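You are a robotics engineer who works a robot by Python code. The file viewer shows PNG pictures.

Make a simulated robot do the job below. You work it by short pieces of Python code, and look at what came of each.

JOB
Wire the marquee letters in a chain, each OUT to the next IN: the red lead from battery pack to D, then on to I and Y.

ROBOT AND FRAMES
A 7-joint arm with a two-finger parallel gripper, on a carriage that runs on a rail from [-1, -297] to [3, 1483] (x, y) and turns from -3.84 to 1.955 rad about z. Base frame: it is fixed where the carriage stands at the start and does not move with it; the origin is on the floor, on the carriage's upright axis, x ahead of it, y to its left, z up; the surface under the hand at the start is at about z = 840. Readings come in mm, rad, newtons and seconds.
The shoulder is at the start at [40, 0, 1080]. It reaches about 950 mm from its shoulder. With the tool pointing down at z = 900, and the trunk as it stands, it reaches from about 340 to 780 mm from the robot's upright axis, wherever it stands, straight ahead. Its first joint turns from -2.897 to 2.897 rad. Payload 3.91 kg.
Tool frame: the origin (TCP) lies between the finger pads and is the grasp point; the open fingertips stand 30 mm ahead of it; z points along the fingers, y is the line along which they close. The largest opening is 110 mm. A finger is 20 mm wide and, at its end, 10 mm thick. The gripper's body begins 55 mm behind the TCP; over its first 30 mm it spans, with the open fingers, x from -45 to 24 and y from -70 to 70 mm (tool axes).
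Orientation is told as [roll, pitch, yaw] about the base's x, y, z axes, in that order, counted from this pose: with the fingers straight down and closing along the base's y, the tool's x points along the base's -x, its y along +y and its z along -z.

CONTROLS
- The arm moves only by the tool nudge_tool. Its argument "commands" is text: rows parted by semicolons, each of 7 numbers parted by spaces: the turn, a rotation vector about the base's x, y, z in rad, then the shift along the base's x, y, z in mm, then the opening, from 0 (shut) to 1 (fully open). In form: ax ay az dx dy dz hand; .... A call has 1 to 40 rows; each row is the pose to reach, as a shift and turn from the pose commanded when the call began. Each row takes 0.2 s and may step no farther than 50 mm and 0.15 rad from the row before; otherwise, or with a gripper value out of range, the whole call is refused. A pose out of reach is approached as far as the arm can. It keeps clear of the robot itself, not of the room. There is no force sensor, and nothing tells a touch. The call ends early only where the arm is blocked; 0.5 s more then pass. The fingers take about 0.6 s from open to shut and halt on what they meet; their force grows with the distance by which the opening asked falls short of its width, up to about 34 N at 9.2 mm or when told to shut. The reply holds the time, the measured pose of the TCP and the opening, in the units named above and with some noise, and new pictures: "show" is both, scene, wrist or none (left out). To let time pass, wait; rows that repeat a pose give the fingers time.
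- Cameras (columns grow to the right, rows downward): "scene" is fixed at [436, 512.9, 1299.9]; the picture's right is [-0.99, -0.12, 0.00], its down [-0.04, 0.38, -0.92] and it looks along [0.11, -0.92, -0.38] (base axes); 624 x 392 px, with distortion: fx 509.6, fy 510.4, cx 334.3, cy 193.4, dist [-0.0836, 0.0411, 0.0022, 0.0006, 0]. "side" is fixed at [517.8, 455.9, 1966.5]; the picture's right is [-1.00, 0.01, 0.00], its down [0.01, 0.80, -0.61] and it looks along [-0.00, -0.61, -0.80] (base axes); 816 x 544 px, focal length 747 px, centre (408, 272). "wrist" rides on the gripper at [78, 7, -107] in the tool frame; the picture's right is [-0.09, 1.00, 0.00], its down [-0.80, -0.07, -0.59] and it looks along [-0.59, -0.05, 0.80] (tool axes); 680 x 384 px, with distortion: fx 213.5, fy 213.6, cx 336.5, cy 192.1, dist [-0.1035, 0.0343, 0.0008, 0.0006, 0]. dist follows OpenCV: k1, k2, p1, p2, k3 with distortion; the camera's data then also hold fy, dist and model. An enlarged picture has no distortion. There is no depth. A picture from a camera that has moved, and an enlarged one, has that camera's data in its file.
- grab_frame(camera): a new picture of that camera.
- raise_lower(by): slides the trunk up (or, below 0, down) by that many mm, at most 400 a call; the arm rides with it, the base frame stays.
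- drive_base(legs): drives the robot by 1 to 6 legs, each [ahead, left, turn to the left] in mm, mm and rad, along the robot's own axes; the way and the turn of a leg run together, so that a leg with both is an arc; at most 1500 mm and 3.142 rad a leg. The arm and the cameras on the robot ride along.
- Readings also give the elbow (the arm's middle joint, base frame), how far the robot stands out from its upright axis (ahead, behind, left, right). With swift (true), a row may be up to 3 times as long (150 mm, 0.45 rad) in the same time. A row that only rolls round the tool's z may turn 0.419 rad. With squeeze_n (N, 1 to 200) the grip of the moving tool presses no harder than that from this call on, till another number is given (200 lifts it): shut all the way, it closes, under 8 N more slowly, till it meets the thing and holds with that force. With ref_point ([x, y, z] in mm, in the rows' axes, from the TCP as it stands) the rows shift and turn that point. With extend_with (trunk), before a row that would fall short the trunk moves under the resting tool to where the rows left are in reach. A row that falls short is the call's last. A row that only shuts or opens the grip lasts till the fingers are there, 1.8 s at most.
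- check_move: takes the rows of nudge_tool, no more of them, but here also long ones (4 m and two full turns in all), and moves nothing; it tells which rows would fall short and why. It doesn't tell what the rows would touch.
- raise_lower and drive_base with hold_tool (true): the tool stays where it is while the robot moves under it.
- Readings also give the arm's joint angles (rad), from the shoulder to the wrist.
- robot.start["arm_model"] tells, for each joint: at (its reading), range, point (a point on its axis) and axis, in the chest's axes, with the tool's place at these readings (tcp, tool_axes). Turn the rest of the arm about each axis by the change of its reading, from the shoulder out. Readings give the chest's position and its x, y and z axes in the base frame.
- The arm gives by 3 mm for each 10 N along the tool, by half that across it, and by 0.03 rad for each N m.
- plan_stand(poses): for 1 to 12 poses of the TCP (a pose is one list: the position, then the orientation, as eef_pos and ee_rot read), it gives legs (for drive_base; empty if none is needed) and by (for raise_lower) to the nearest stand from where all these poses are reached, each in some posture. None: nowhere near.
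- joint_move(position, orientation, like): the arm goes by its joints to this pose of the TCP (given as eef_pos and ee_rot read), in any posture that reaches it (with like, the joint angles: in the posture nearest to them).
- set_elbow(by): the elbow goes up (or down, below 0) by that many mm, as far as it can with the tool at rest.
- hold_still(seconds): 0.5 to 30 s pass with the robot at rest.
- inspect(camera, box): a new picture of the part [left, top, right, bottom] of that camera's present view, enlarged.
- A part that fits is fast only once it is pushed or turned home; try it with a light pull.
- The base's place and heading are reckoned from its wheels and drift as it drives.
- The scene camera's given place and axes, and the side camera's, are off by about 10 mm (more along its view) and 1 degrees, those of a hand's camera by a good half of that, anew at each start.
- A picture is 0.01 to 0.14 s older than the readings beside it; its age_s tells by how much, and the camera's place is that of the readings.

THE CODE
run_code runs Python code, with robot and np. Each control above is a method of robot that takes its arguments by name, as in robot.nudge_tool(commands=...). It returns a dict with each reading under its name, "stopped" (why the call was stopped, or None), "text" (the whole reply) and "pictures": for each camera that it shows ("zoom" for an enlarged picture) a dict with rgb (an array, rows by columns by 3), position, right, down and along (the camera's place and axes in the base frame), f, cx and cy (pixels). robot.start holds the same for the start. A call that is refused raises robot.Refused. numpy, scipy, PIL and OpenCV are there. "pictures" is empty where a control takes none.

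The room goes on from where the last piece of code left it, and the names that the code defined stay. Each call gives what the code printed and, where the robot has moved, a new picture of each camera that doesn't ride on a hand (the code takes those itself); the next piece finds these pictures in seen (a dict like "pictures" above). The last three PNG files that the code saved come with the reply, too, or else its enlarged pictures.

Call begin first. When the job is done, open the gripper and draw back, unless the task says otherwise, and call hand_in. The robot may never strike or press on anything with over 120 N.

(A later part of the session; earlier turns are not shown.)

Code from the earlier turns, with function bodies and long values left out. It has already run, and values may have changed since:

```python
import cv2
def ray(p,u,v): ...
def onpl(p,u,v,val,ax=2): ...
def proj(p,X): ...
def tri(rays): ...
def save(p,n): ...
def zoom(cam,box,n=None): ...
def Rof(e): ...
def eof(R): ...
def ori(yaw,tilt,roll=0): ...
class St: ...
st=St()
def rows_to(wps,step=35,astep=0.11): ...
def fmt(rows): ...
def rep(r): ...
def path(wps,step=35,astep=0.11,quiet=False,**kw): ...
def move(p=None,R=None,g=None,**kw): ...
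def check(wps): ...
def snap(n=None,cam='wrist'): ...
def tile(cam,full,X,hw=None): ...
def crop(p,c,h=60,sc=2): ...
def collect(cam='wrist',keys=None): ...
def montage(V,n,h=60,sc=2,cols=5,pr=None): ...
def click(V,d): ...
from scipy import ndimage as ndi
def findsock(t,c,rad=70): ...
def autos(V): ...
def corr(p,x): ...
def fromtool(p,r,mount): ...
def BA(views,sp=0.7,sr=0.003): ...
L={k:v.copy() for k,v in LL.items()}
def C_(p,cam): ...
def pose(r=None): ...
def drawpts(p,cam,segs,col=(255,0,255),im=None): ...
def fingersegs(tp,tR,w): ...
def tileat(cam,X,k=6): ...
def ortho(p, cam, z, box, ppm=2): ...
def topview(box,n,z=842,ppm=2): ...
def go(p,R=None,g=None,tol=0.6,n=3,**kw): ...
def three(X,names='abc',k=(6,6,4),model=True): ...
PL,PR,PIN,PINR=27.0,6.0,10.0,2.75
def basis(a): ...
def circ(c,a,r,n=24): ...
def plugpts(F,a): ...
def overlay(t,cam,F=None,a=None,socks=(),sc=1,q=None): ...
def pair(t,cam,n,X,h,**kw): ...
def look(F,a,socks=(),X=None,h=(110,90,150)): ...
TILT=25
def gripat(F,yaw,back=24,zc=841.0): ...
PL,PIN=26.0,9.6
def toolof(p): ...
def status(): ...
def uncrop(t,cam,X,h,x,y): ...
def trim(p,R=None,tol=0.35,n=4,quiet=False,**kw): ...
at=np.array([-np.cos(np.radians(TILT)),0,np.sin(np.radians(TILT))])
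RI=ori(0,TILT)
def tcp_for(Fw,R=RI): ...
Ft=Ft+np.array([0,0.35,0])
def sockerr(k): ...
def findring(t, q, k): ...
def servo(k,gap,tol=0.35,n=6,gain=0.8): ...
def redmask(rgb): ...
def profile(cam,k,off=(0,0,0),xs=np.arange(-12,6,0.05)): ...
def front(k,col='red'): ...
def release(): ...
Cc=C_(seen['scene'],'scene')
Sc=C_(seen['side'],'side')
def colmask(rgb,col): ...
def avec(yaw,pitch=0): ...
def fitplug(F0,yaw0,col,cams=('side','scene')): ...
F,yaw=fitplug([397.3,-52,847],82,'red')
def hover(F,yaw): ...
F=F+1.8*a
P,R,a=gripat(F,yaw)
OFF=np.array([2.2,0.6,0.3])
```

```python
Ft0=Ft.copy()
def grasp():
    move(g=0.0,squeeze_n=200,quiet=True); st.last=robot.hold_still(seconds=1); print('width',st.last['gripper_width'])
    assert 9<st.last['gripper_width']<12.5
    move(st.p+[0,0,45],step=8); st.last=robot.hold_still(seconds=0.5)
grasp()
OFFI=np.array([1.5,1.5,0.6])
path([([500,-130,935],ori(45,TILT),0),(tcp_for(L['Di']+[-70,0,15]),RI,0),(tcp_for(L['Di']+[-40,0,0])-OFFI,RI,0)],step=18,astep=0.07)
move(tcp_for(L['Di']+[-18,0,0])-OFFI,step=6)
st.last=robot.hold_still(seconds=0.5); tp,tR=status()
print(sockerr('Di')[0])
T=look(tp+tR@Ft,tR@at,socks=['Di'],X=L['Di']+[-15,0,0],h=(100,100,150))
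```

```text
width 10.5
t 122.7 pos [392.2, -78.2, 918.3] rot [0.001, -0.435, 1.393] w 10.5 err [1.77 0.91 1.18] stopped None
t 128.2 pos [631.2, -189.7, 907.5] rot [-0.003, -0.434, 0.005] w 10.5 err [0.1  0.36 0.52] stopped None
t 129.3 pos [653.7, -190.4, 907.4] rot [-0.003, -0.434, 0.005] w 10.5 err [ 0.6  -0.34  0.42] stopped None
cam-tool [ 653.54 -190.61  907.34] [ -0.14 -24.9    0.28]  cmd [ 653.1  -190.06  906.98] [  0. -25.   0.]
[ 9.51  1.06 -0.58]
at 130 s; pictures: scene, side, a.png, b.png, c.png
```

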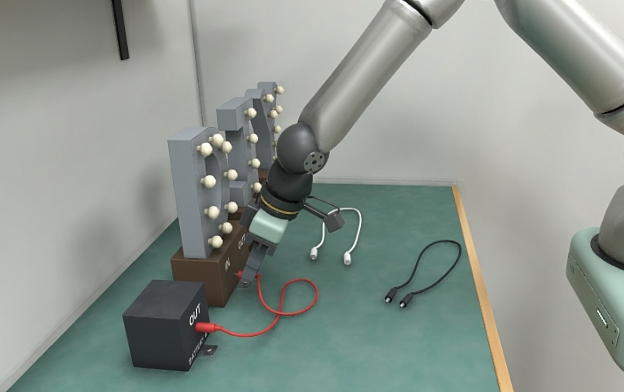

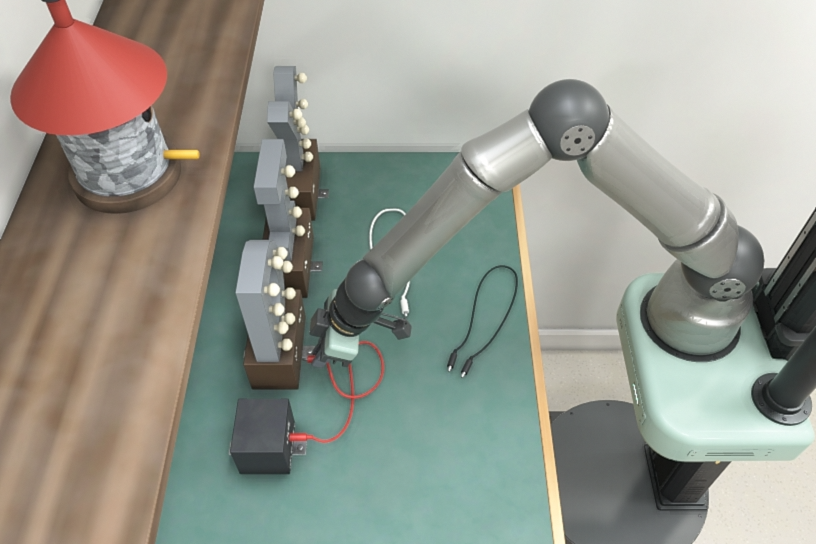

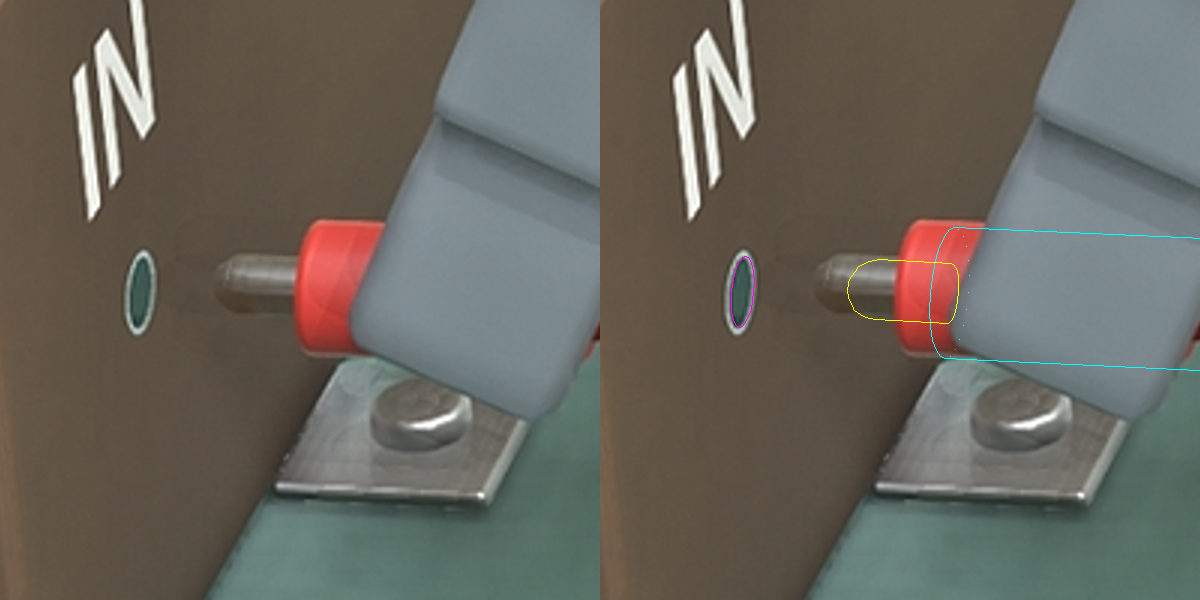

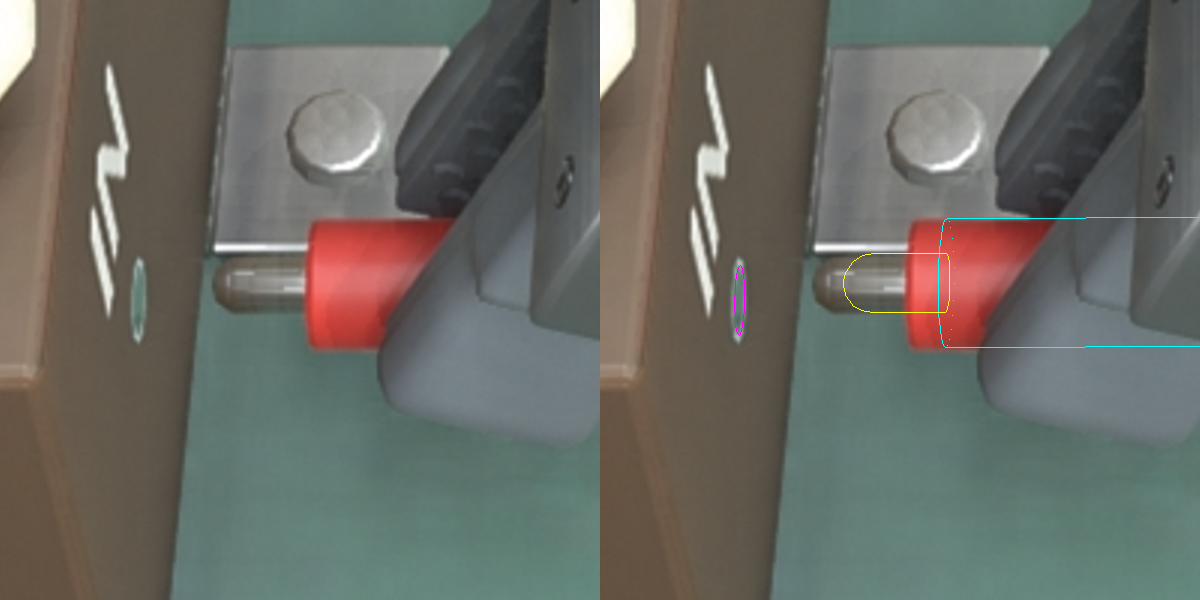

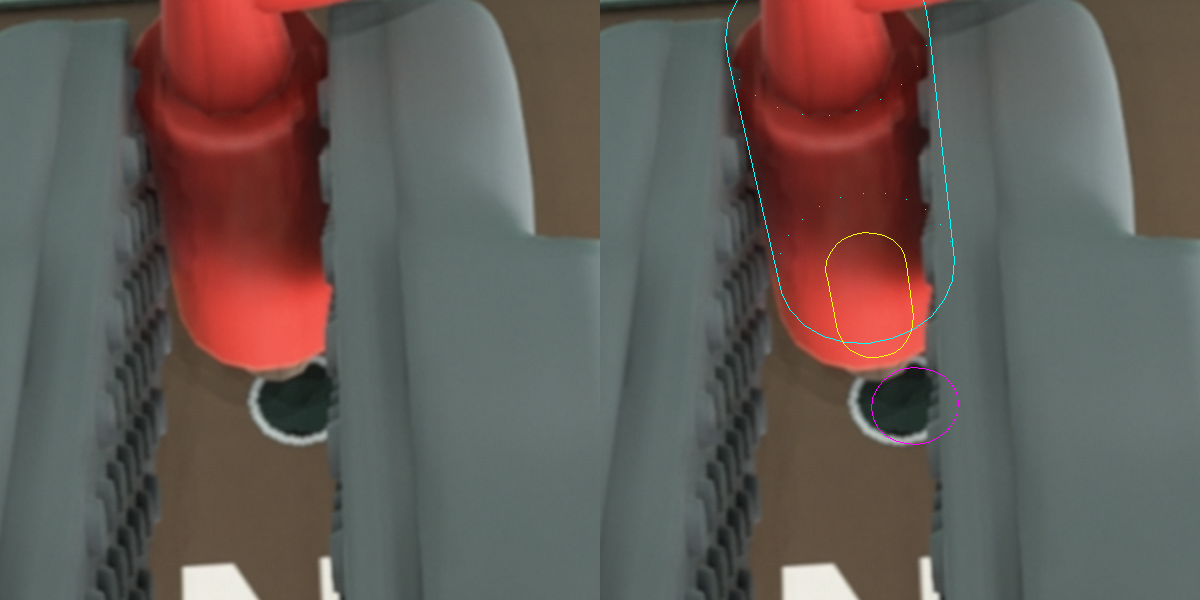

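```python
def tri2(T,X,h,sc_px,sd_px):
    return tri([ray(C_(T['scene'],'scene'),*uncrop(T['scene'],'scene',X,h[0],*sc_px)),ray(C_(T['side'],'side'),*uncrop(T['side'],'side',X,h[1],*sd_px))])
X=L['Di']+[-15,0,0]
tip,e1=tri2(T,X,(100,100),(217,282.5),(213,285.5)); so,e2=tri2(T,X,(100,100),(141,292),(139,300))
print(tip,e1,so,e2,so-tip)
# refit plug in hand along its axis from the wrist picture
Ft=Ft0+at*2.6+RI.T@np.array([0,-0.3,0.6]); print(Ft,sockerr('Di')[0])
pair(T['wrist'],'wrist','c.png',X,150,F=tp+tR@Ft,a=tR@at,sc=2)
```

```text
[ 692.56 -189.55  881.3 ] [0.02 0.02] [ 699.48 -188.39  880.61] [0.06 0.06] [ 6.93  1.17 -0.69]
[-15.49  -0.05  36.22] [ 6.91  1.35 -1.18]
at 130 s; pictures: c.png
```

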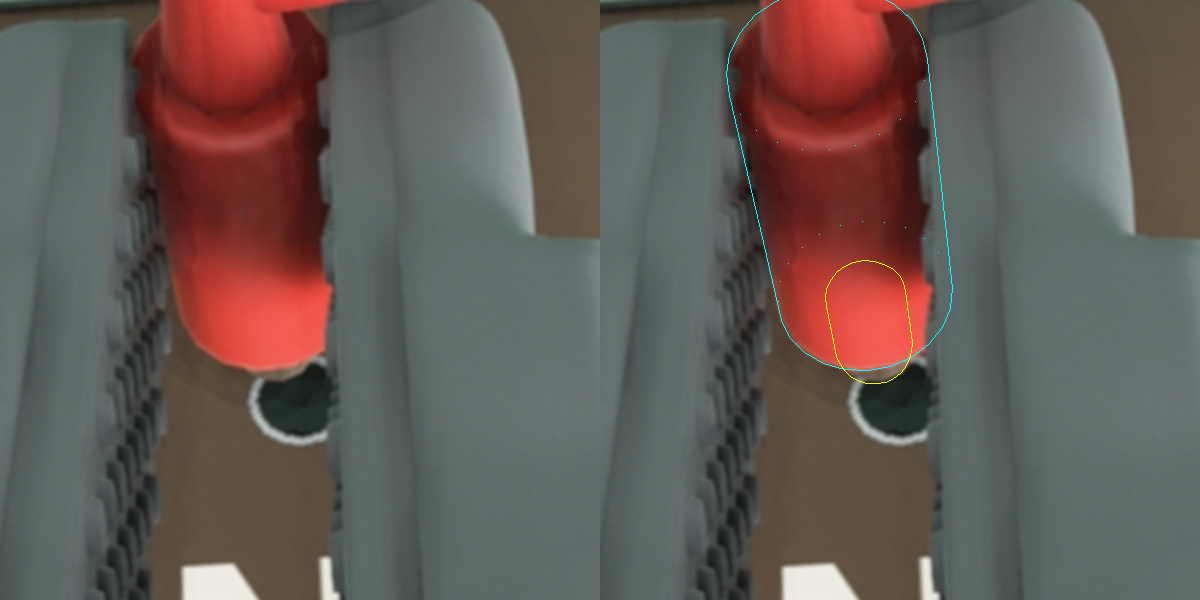

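```python
path([(st.p+[2,1.25,-0.85],RI,0),(st.p+[10,1.25,-0.85],RI,0)],step=1.5)
st.last=robot.hold_still(seconds=0.5); tp,tR=status()
T=look(tp+tR@Ft,tR@at,socks=['Di'],X=L['Di']+[-10,0,0],h=(80,80,110))
```

```text
t 131.7 pos [663.6, -188.3, 907.2] rot [-0.005, -0.432, 0.003] w 10.5 err [0.5  0.51 1.07] stopped None
cam-tool [ 663.38 -189.6   907.26] [ -0.23 -24.85   0.17]  cmd [ 663.1  -188.81  906.13] [  0. -25.   0.]
at 132 s; pictures: scene, side, a.png, b.png, c.png
```

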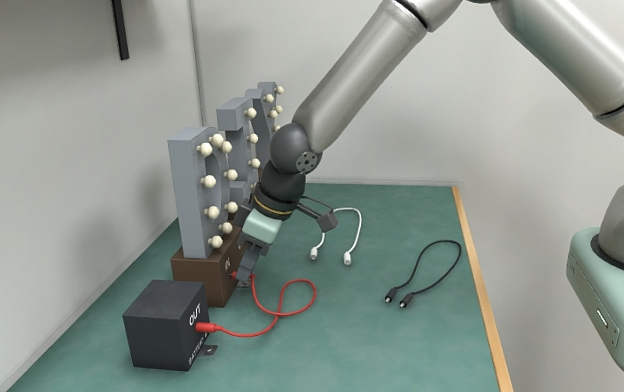

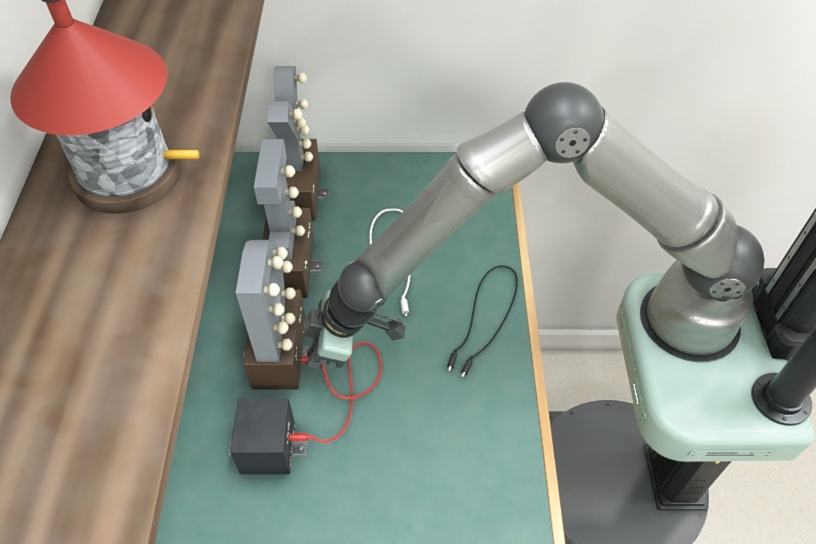

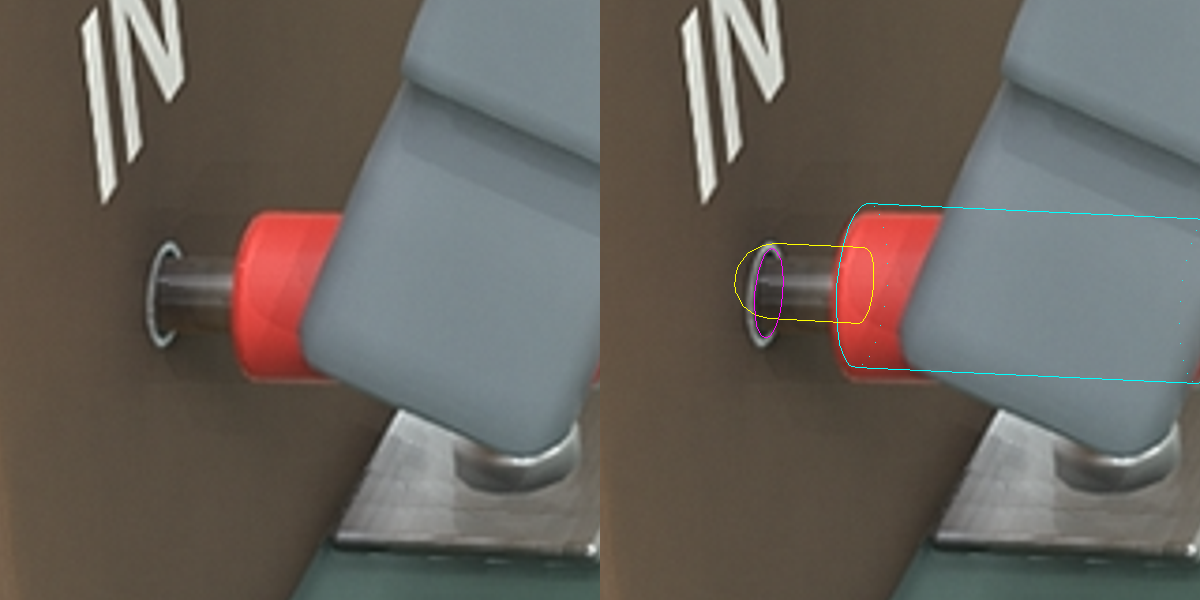

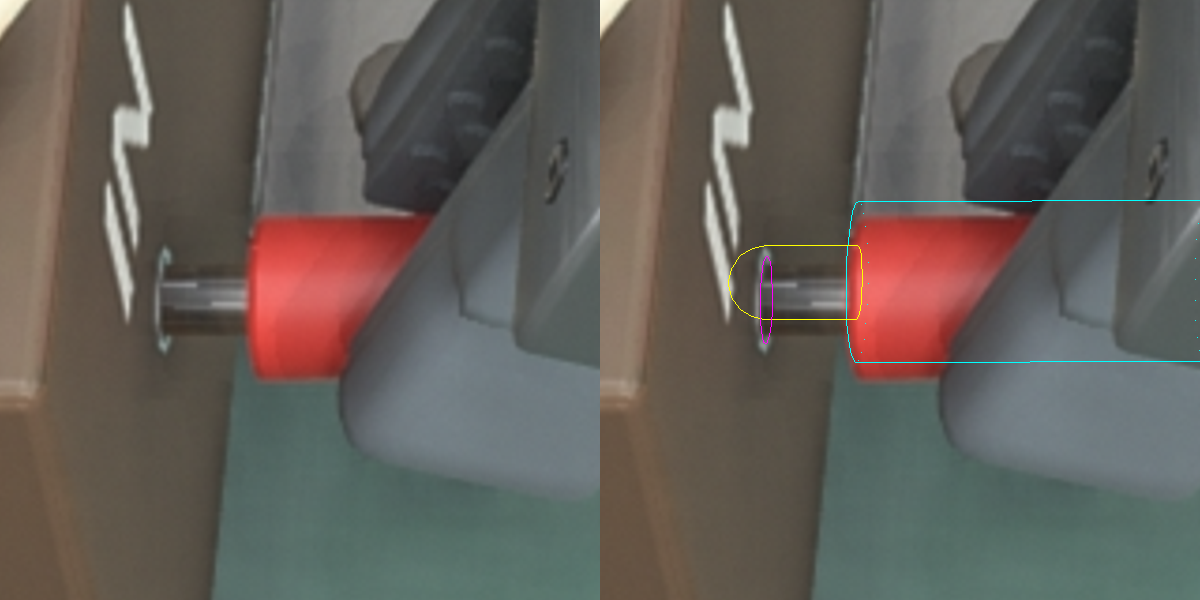

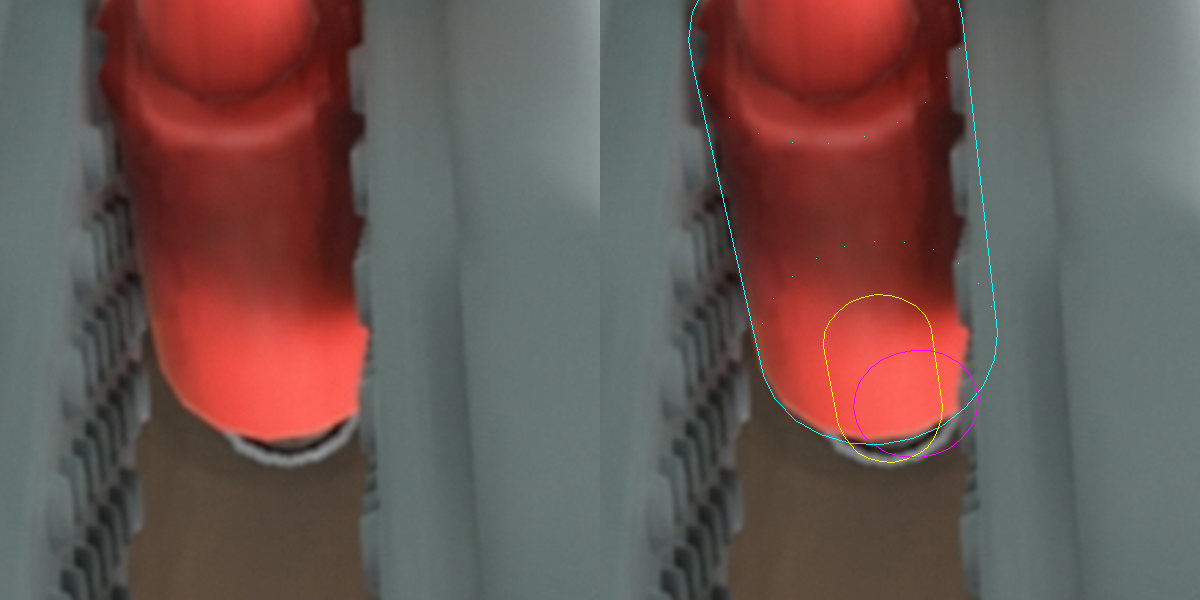

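```python
p0=st.p.copy()
print(front('Di'))
for dx,dz in [(5,-0.2),(8,-0.5),(10.5,-0.7),(12,-0.7)]:
    move(p0+[dx,0,dz],step=1,quiet=True); st.last=robot.hold_still(seconds=0.5); tp,tR=status(); print(dx,front('Di'))
T=look(tp+tR@Ft,tR@at,socks=['Di'],X=L['Di']+[-10,0,0],h=(100,100,110))
```

```text
[-6.05, -4.75]
cam-tool [ 667.15 -188.66  907.49] [ -0.23 -24.47   0.18]  cmd [ 668.1  -188.81  905.93] [  0. -25.   0.]
5 [-3.45, -2.05]
cam-tool [ 669.84 -188.51  907.4 ] [ -0.35 -24.46   0.13]  cmd [ 671.1  -188.81  905.63] [  0. -25.   0.]
8 [-0.35, 1.05]
cam-tool [ 671.35 -188.15  907.53] [ -0.23 -24.48   0.09]  cmd [ 673.6  -188.81  905.43] [  0. -25.   0.]
10.5 [1.6, 2.7]
cam-tool [ 672.26 -188.76  906.61] [ -0.29 -24.22   0.1 ]  cmd [ 675.1  -188.81  905.43] [  0. -25.   0.]
12 [1.6, 2.75]
at 138 s; pictures: scene, side, a.png, b.png, c.png
```

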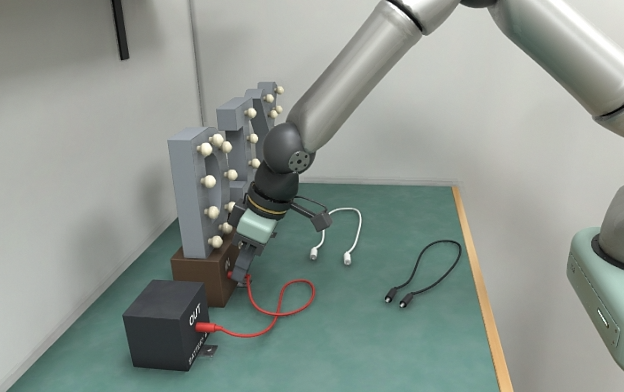

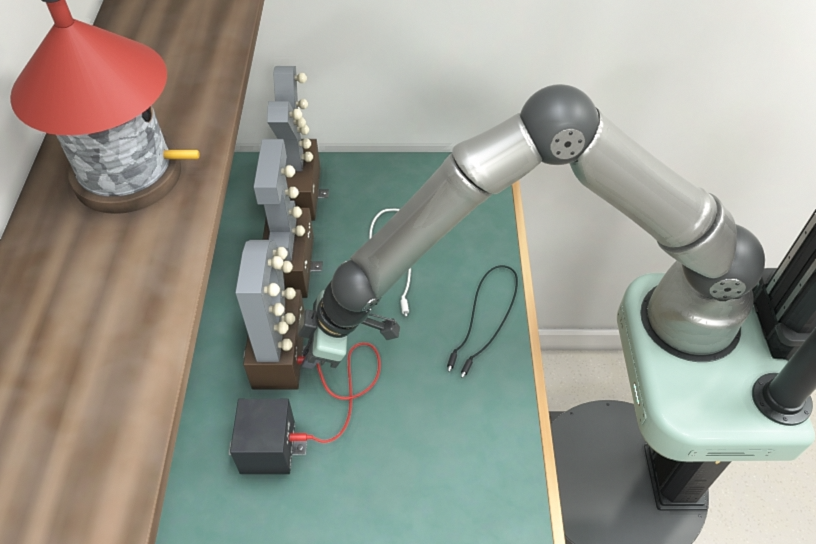

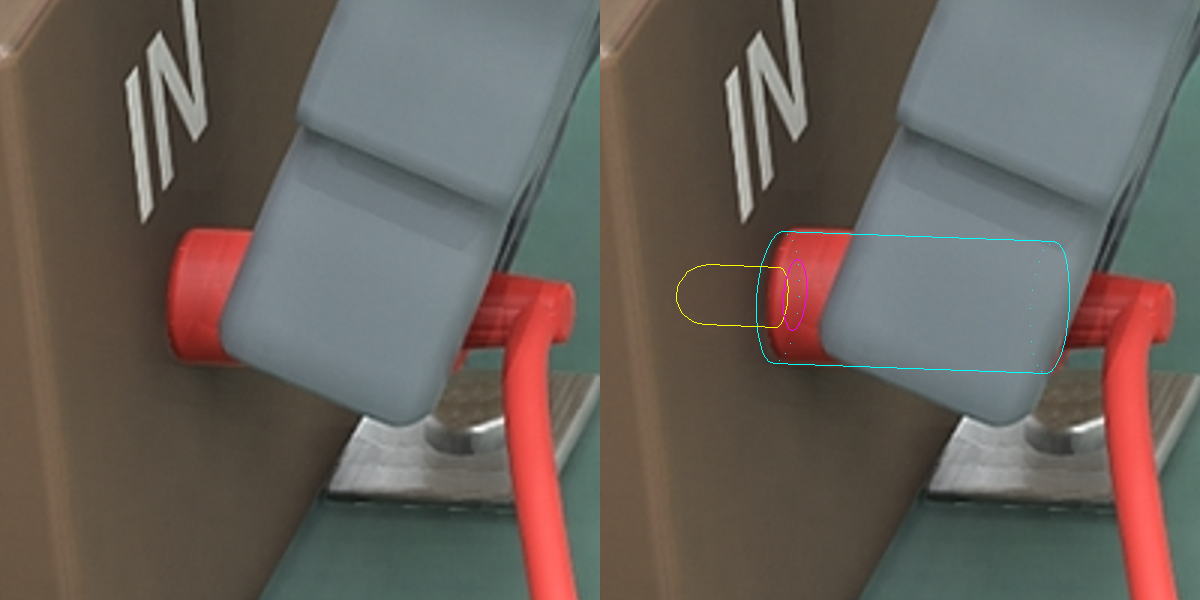

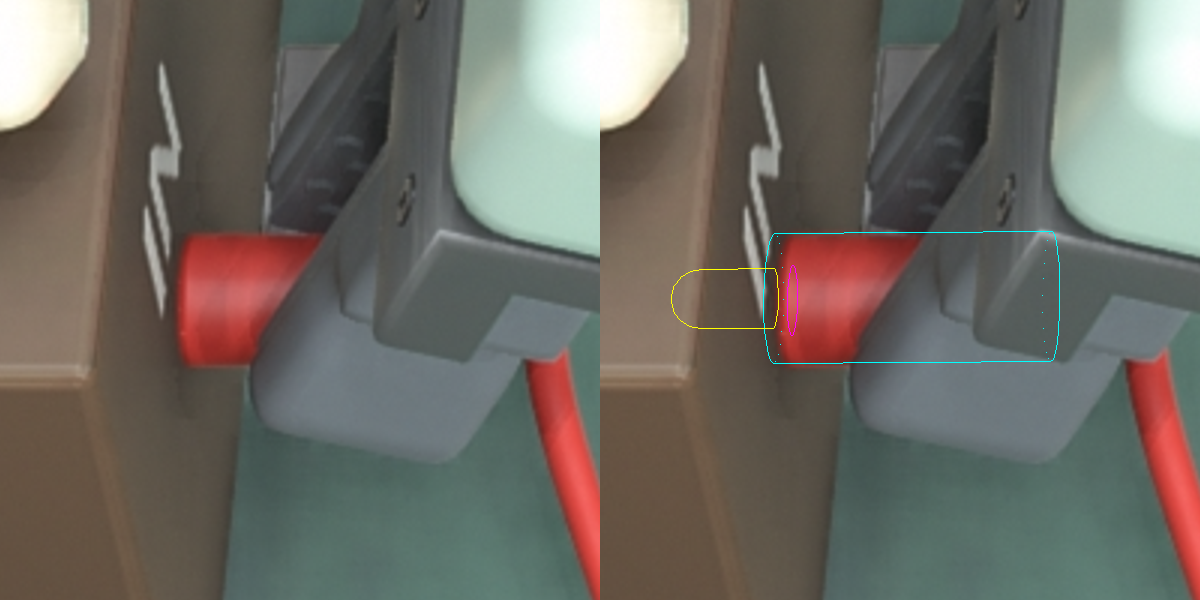

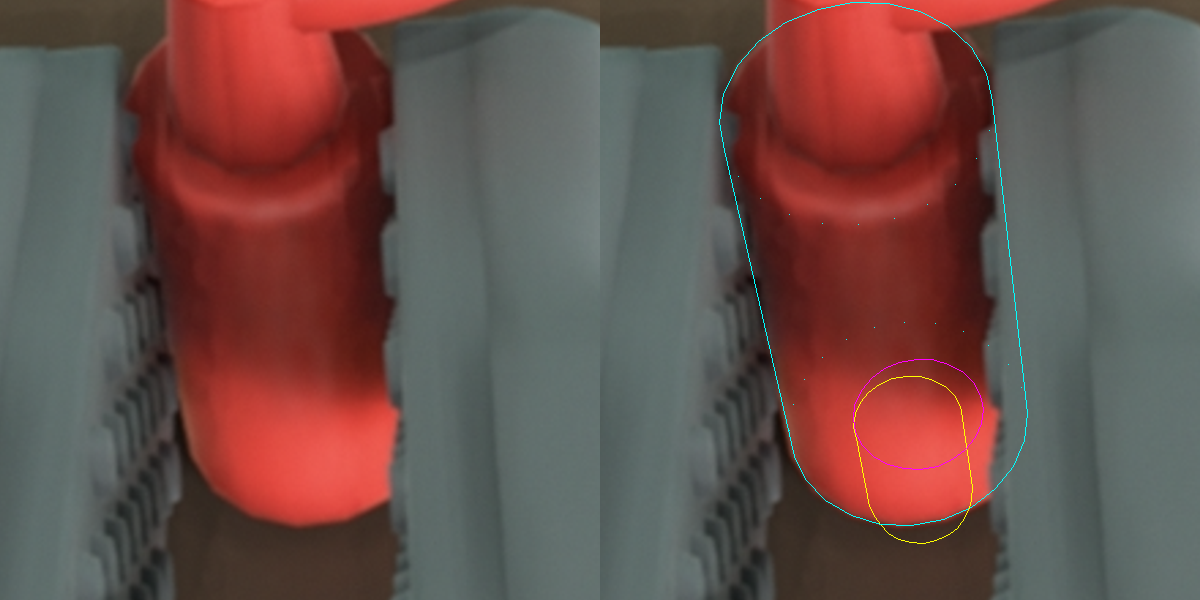

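```python
for dx in (6.3,7.8):
    move(p0+[dx,0,0],step=1,quiet=True); st.last=robot.hold_still(seconds=0.5); print(dx,front('Di'))
def release():
    move(g=24/110,quiet=True); robot.hold_still(seconds=0.6)
    move(st.p+[-12,0,30],step=6,quiet=True); move(st.p+[-45,0,45],step=20)
release()
move([450,-480,1020],ori(45,20),26/110)
print(front('Di'),front('B'))
t=topview((280,720,-600,0),'a.png',z=847,ppm=1.5)
save(tileat('scene',L['Di']+[-15,0,0],4),'b.png')
W1=fitplug([584.5,-322,847],96,'white');W2=fitplug([519.5,-309,847],97,'white'); print(W1,W2)
```

```text
6.3 [1.5, 2.6]
7.8 [1.5, 2.55]
t 144.9 pos [613.5, -188.2, 981.7] rot [-0.002, -0.433, 0.003] w 24.6 err [-0.4   0.61  0.57] stopped None
t 147.3 pos [450.6, -477.8, 1020.0] rot [-0.004, -0.35, 0.791] w 26.0 err [0.6 2.2 0. ] stopped None
[1.55, 2.75] [1.55, 3.0]
(array([ 584.27, -323.33,  847.  ]), np.float64(95.01806849172735)) (array([ 519.15, -310.08,  847.  ]), np.float64(97.53513082803696))
at 147 s; pictures: scene, side, a.png, b.png
```

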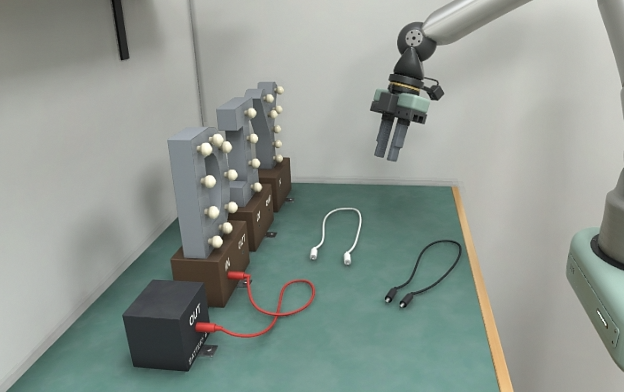

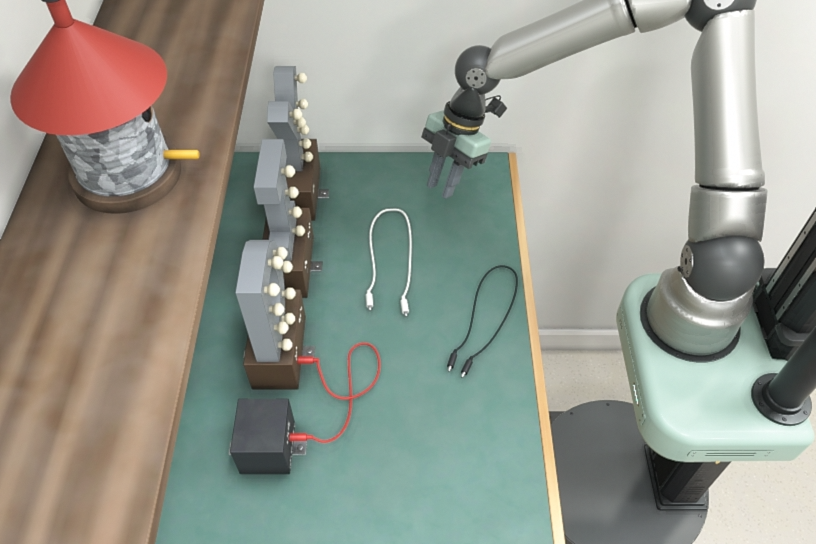

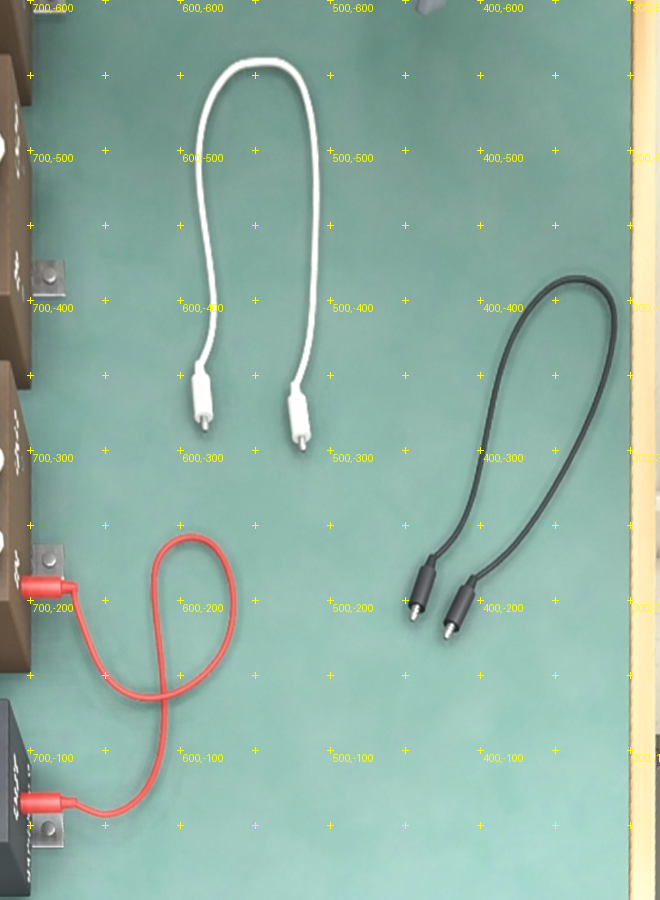

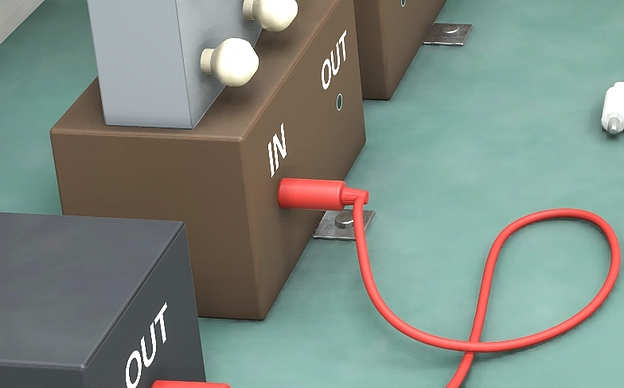

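```python
def togrip(F,yaw,OFF):
    P,R,a=gripat(F,yaw)
    move(P+[0,0,70],R,26/110,step=30,quiet=True); move(P-OFF+[0,0,14],R,step=12,quiet=True); st.last=robot.hold_still(seconds=0.5); status(); print('want',P+[0,0,14])
    return P,R,a
F,yaw=W1; F=F+1.5*avec(yaw)
P,R,a=togrip(F,yaw,np.array([1.0,1.0,0.5]))
T=look(F,a,h=(110,110,180))
```

```text
cam-tool [ 588.29 -350.02  887.51] [  0.26 -25.    94.88]  cmd [ 585.56 -350.34  885.92] [  0.   -25.    95.02]
want [ 586.56 -349.34  886.42]
at 151 s; pictures: scene, side, a.png, b.png, c.png
```

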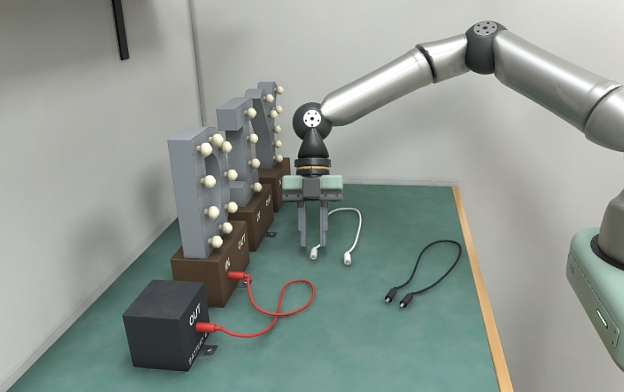

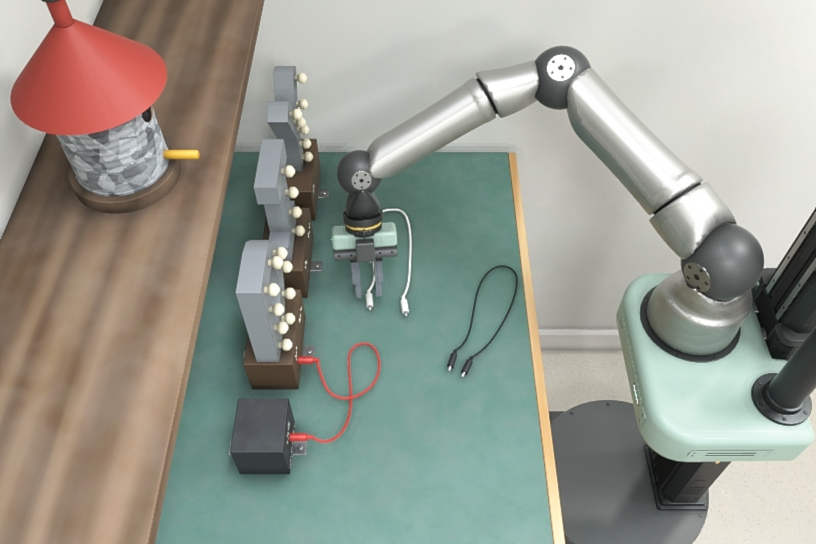

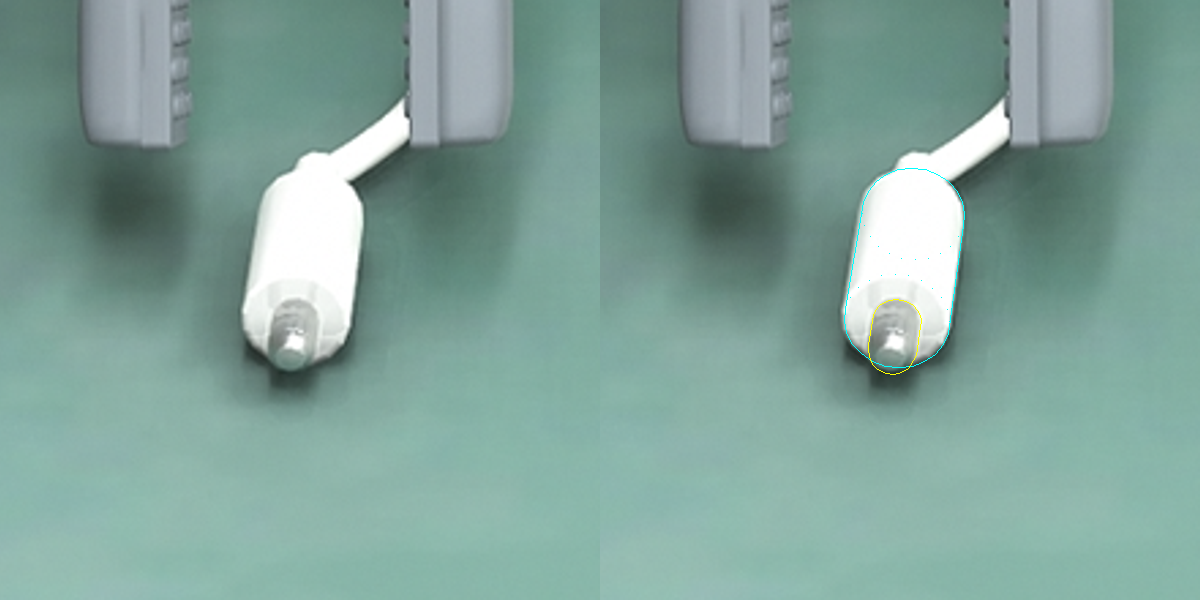

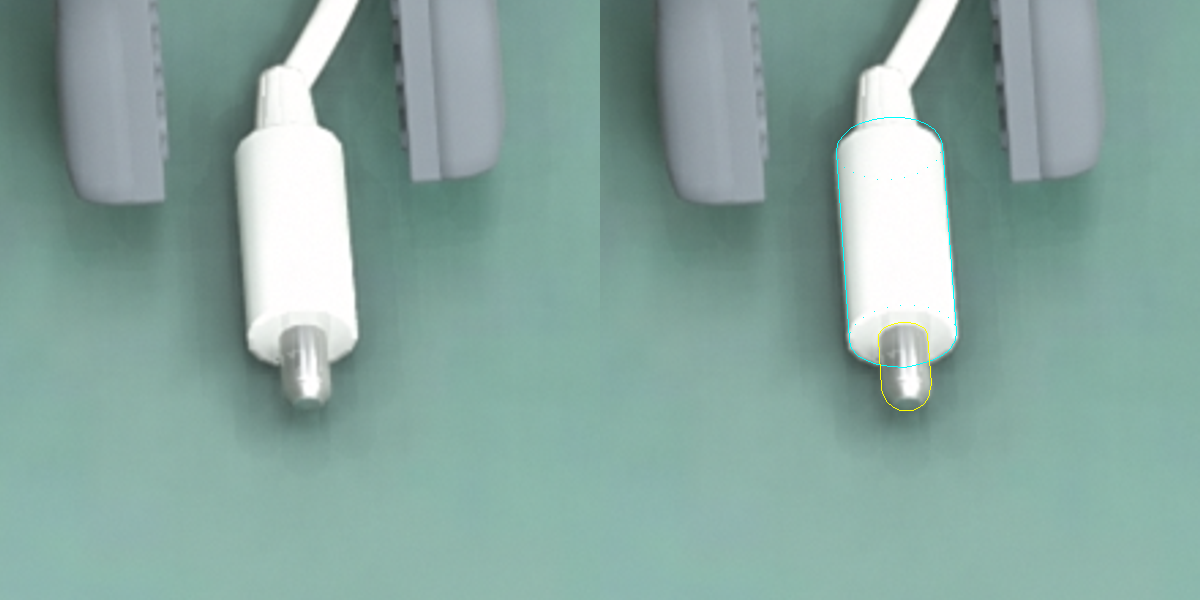

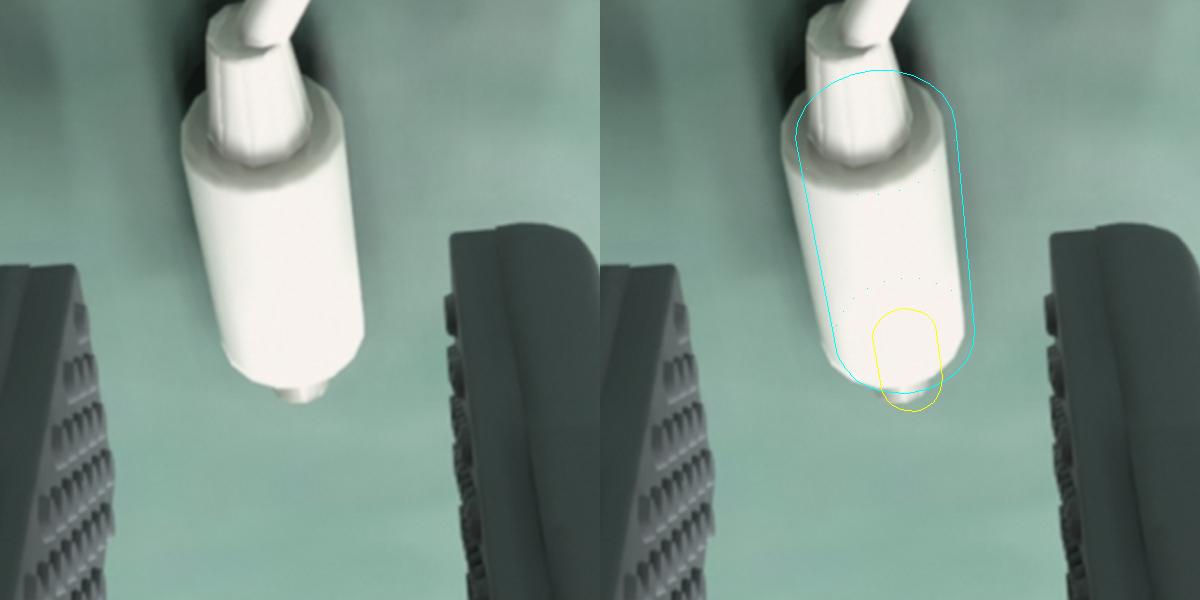

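```python
move(st.p+[-0.6,0.9,-14.0],step=3); st.last=robot.hold_still(seconds=0.5); status()
grasp()
Ft=Ft0+at*1.0+RI.T@np.array([0,-0.15,0.3])
def carry(k,via,offi=np.array([1.0,0.3,1.3])):
    path([(p,R,0) for p,R in via]+[(tcp_for(L[k]+[-65,0,15]),RI,0),(tcp_for(L[k]+[-40,0,0])-offi,RI,0)],step=18,astep=0.07)
    move(tcp_for(L[k]+[-18,0,0])-offi,step=6)
    st.last=robot.hold_still(seconds=0.5); tp,tR=status()
    print(sockerr(k)[0])
    return tp,tR,look(tp+tR@Ft,tR@at,socks=[k],X=L[k]+[-15,0,0],h=(80,80,150))
tp,tR,T=carry('Do',[([585,-305,925],ori(45,TILT))])
```

```text
t 152.6 pos [586.5, -349.0, 872.2] rot [0.006, -0.438, 1.657] w 26.0 err [1.54 0.44 0.28] stopped None
cam-tool [ 586.84 -348.58  872.54] [  0.2  -25.11  94.86]  cmd [ 584.96 -349.44  871.92] [  0.   -25.    95.02]
width 10.9
t 156.3 pos [585.8, -348.8, 916.6] rot [0.005, -0.435, 1.658] w 10.9 err [ 0.84  0.64 -0.32] stopped None
t 162.6 pos [631.4, -267.4, 907.0] rot [0.006, -0.439, -0.006] w 10.9 err [0.91 1.21 1.  ] stopped None
t 163.8 pos [653.6, -267.4, 906.1] rot [0.004, -0.439, -0.004] w 10.9 err [1.11 1.21 0.1 ] stopped None
cam-tool [ 654.38 -268.96  906.23] [  0.12 -25.15  -0.33]  cmd [ 652.49 -268.61  906.  ] [  0. -25.   0.]
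[ 7.43 -0.37  0.16]
at 166 s; pictures: scene, side, a.png, b.png, c.png
```

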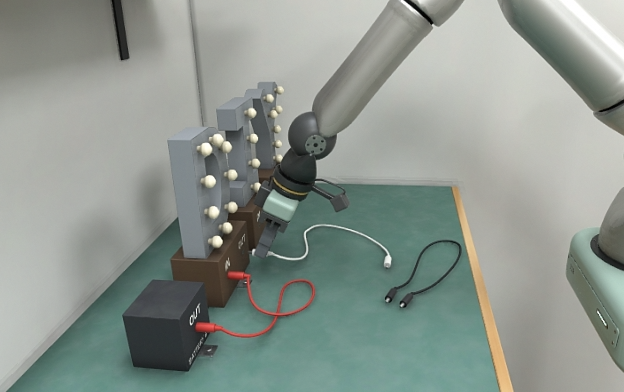

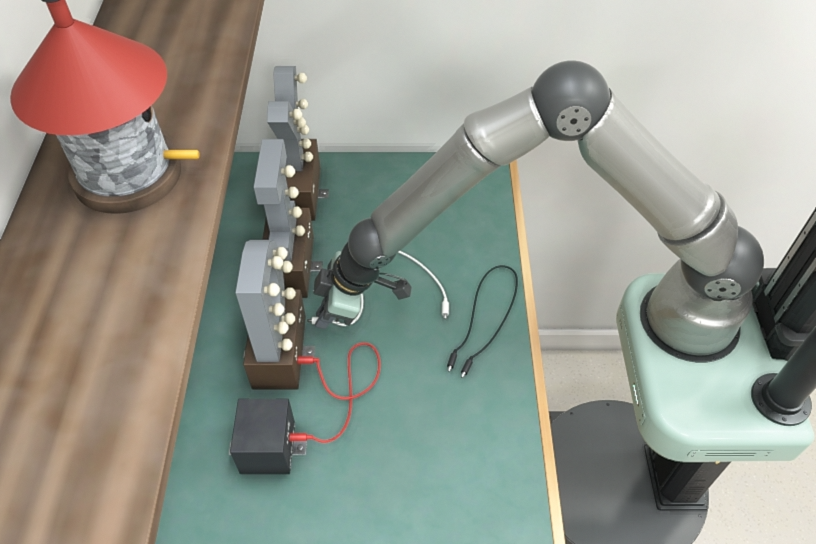

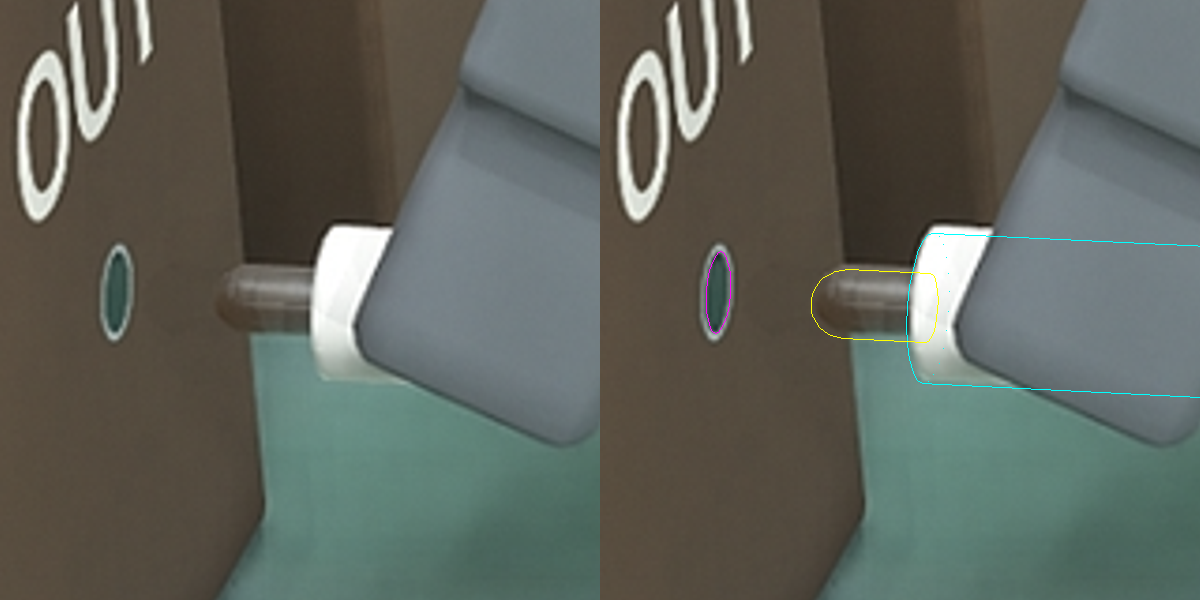

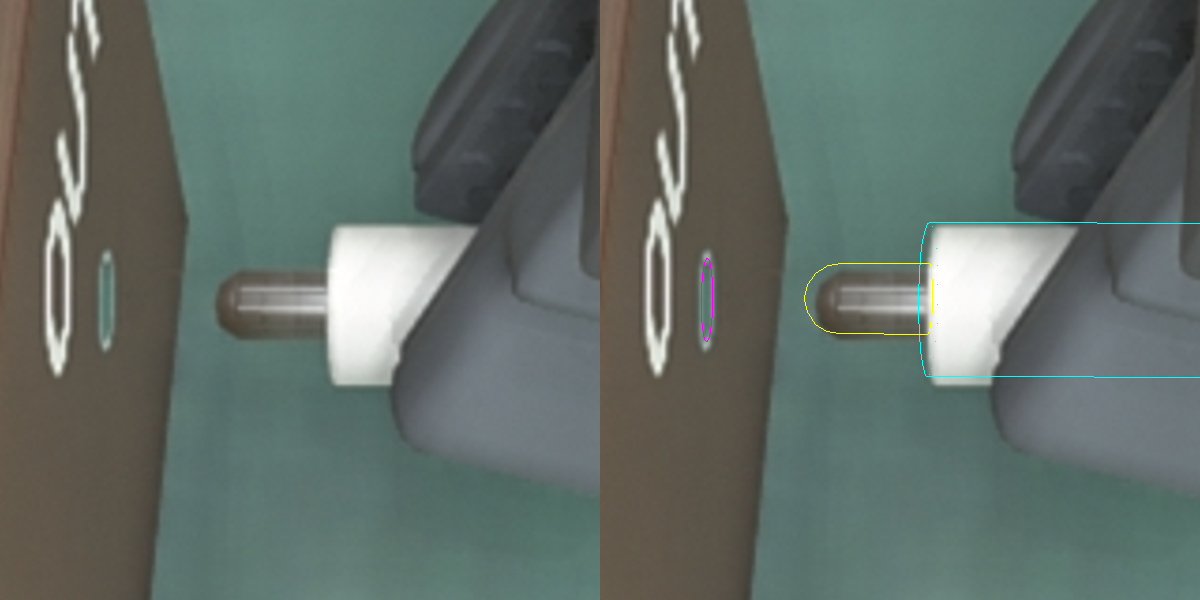

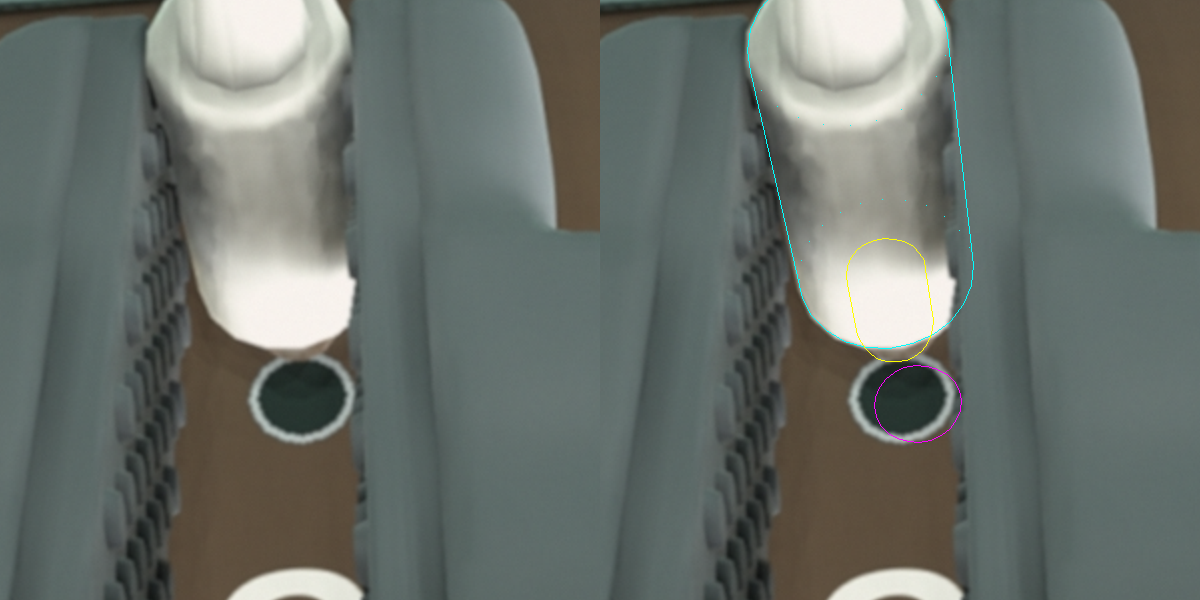

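```python
X=L['Do']+[-15,0,0]
tip,e1=tri2(T,X,(80,80),(217,297),(217,305)); so,e2=tri2(T,X,(80,80),(117,292),(106.5,301))
d=so-tip; print(d,e1,e2)
def enter(k,gap,dy,dz):
    path([(st.p+[2,dy,dz],RI,0),(st.p+[gap+3,dy,dz],RI,0)],step=1.5)
    st.last=robot.hold_still(seconds=0.5); tp,tR=status()
    return look(tp+tR@Ft,tR@at,socks=[k],X=L[k]+[-10,0,0],h=(70,70,110))
T=enter('Do',8.2,-0.4,-0.1)
```

```text
[ 8.57 -0.63 -0.31] [0.13 0.13] [0.03 0.03]
t 170.3 pos [665.1, -268.2, 906.5] rot [0.001, -0.436, -0.005] w 10.9 err [1.41 0.81 0.6 ] stopped None
cam-tool [ 665.14 -269.04  906.39] [ -0.   -25.03  -0.36]  cmd [ 663.69 -269.01  905.9 ] [  0. -25.   0.]
at 171 s; pictures: scene, side, a.png, b.png, c.png
```

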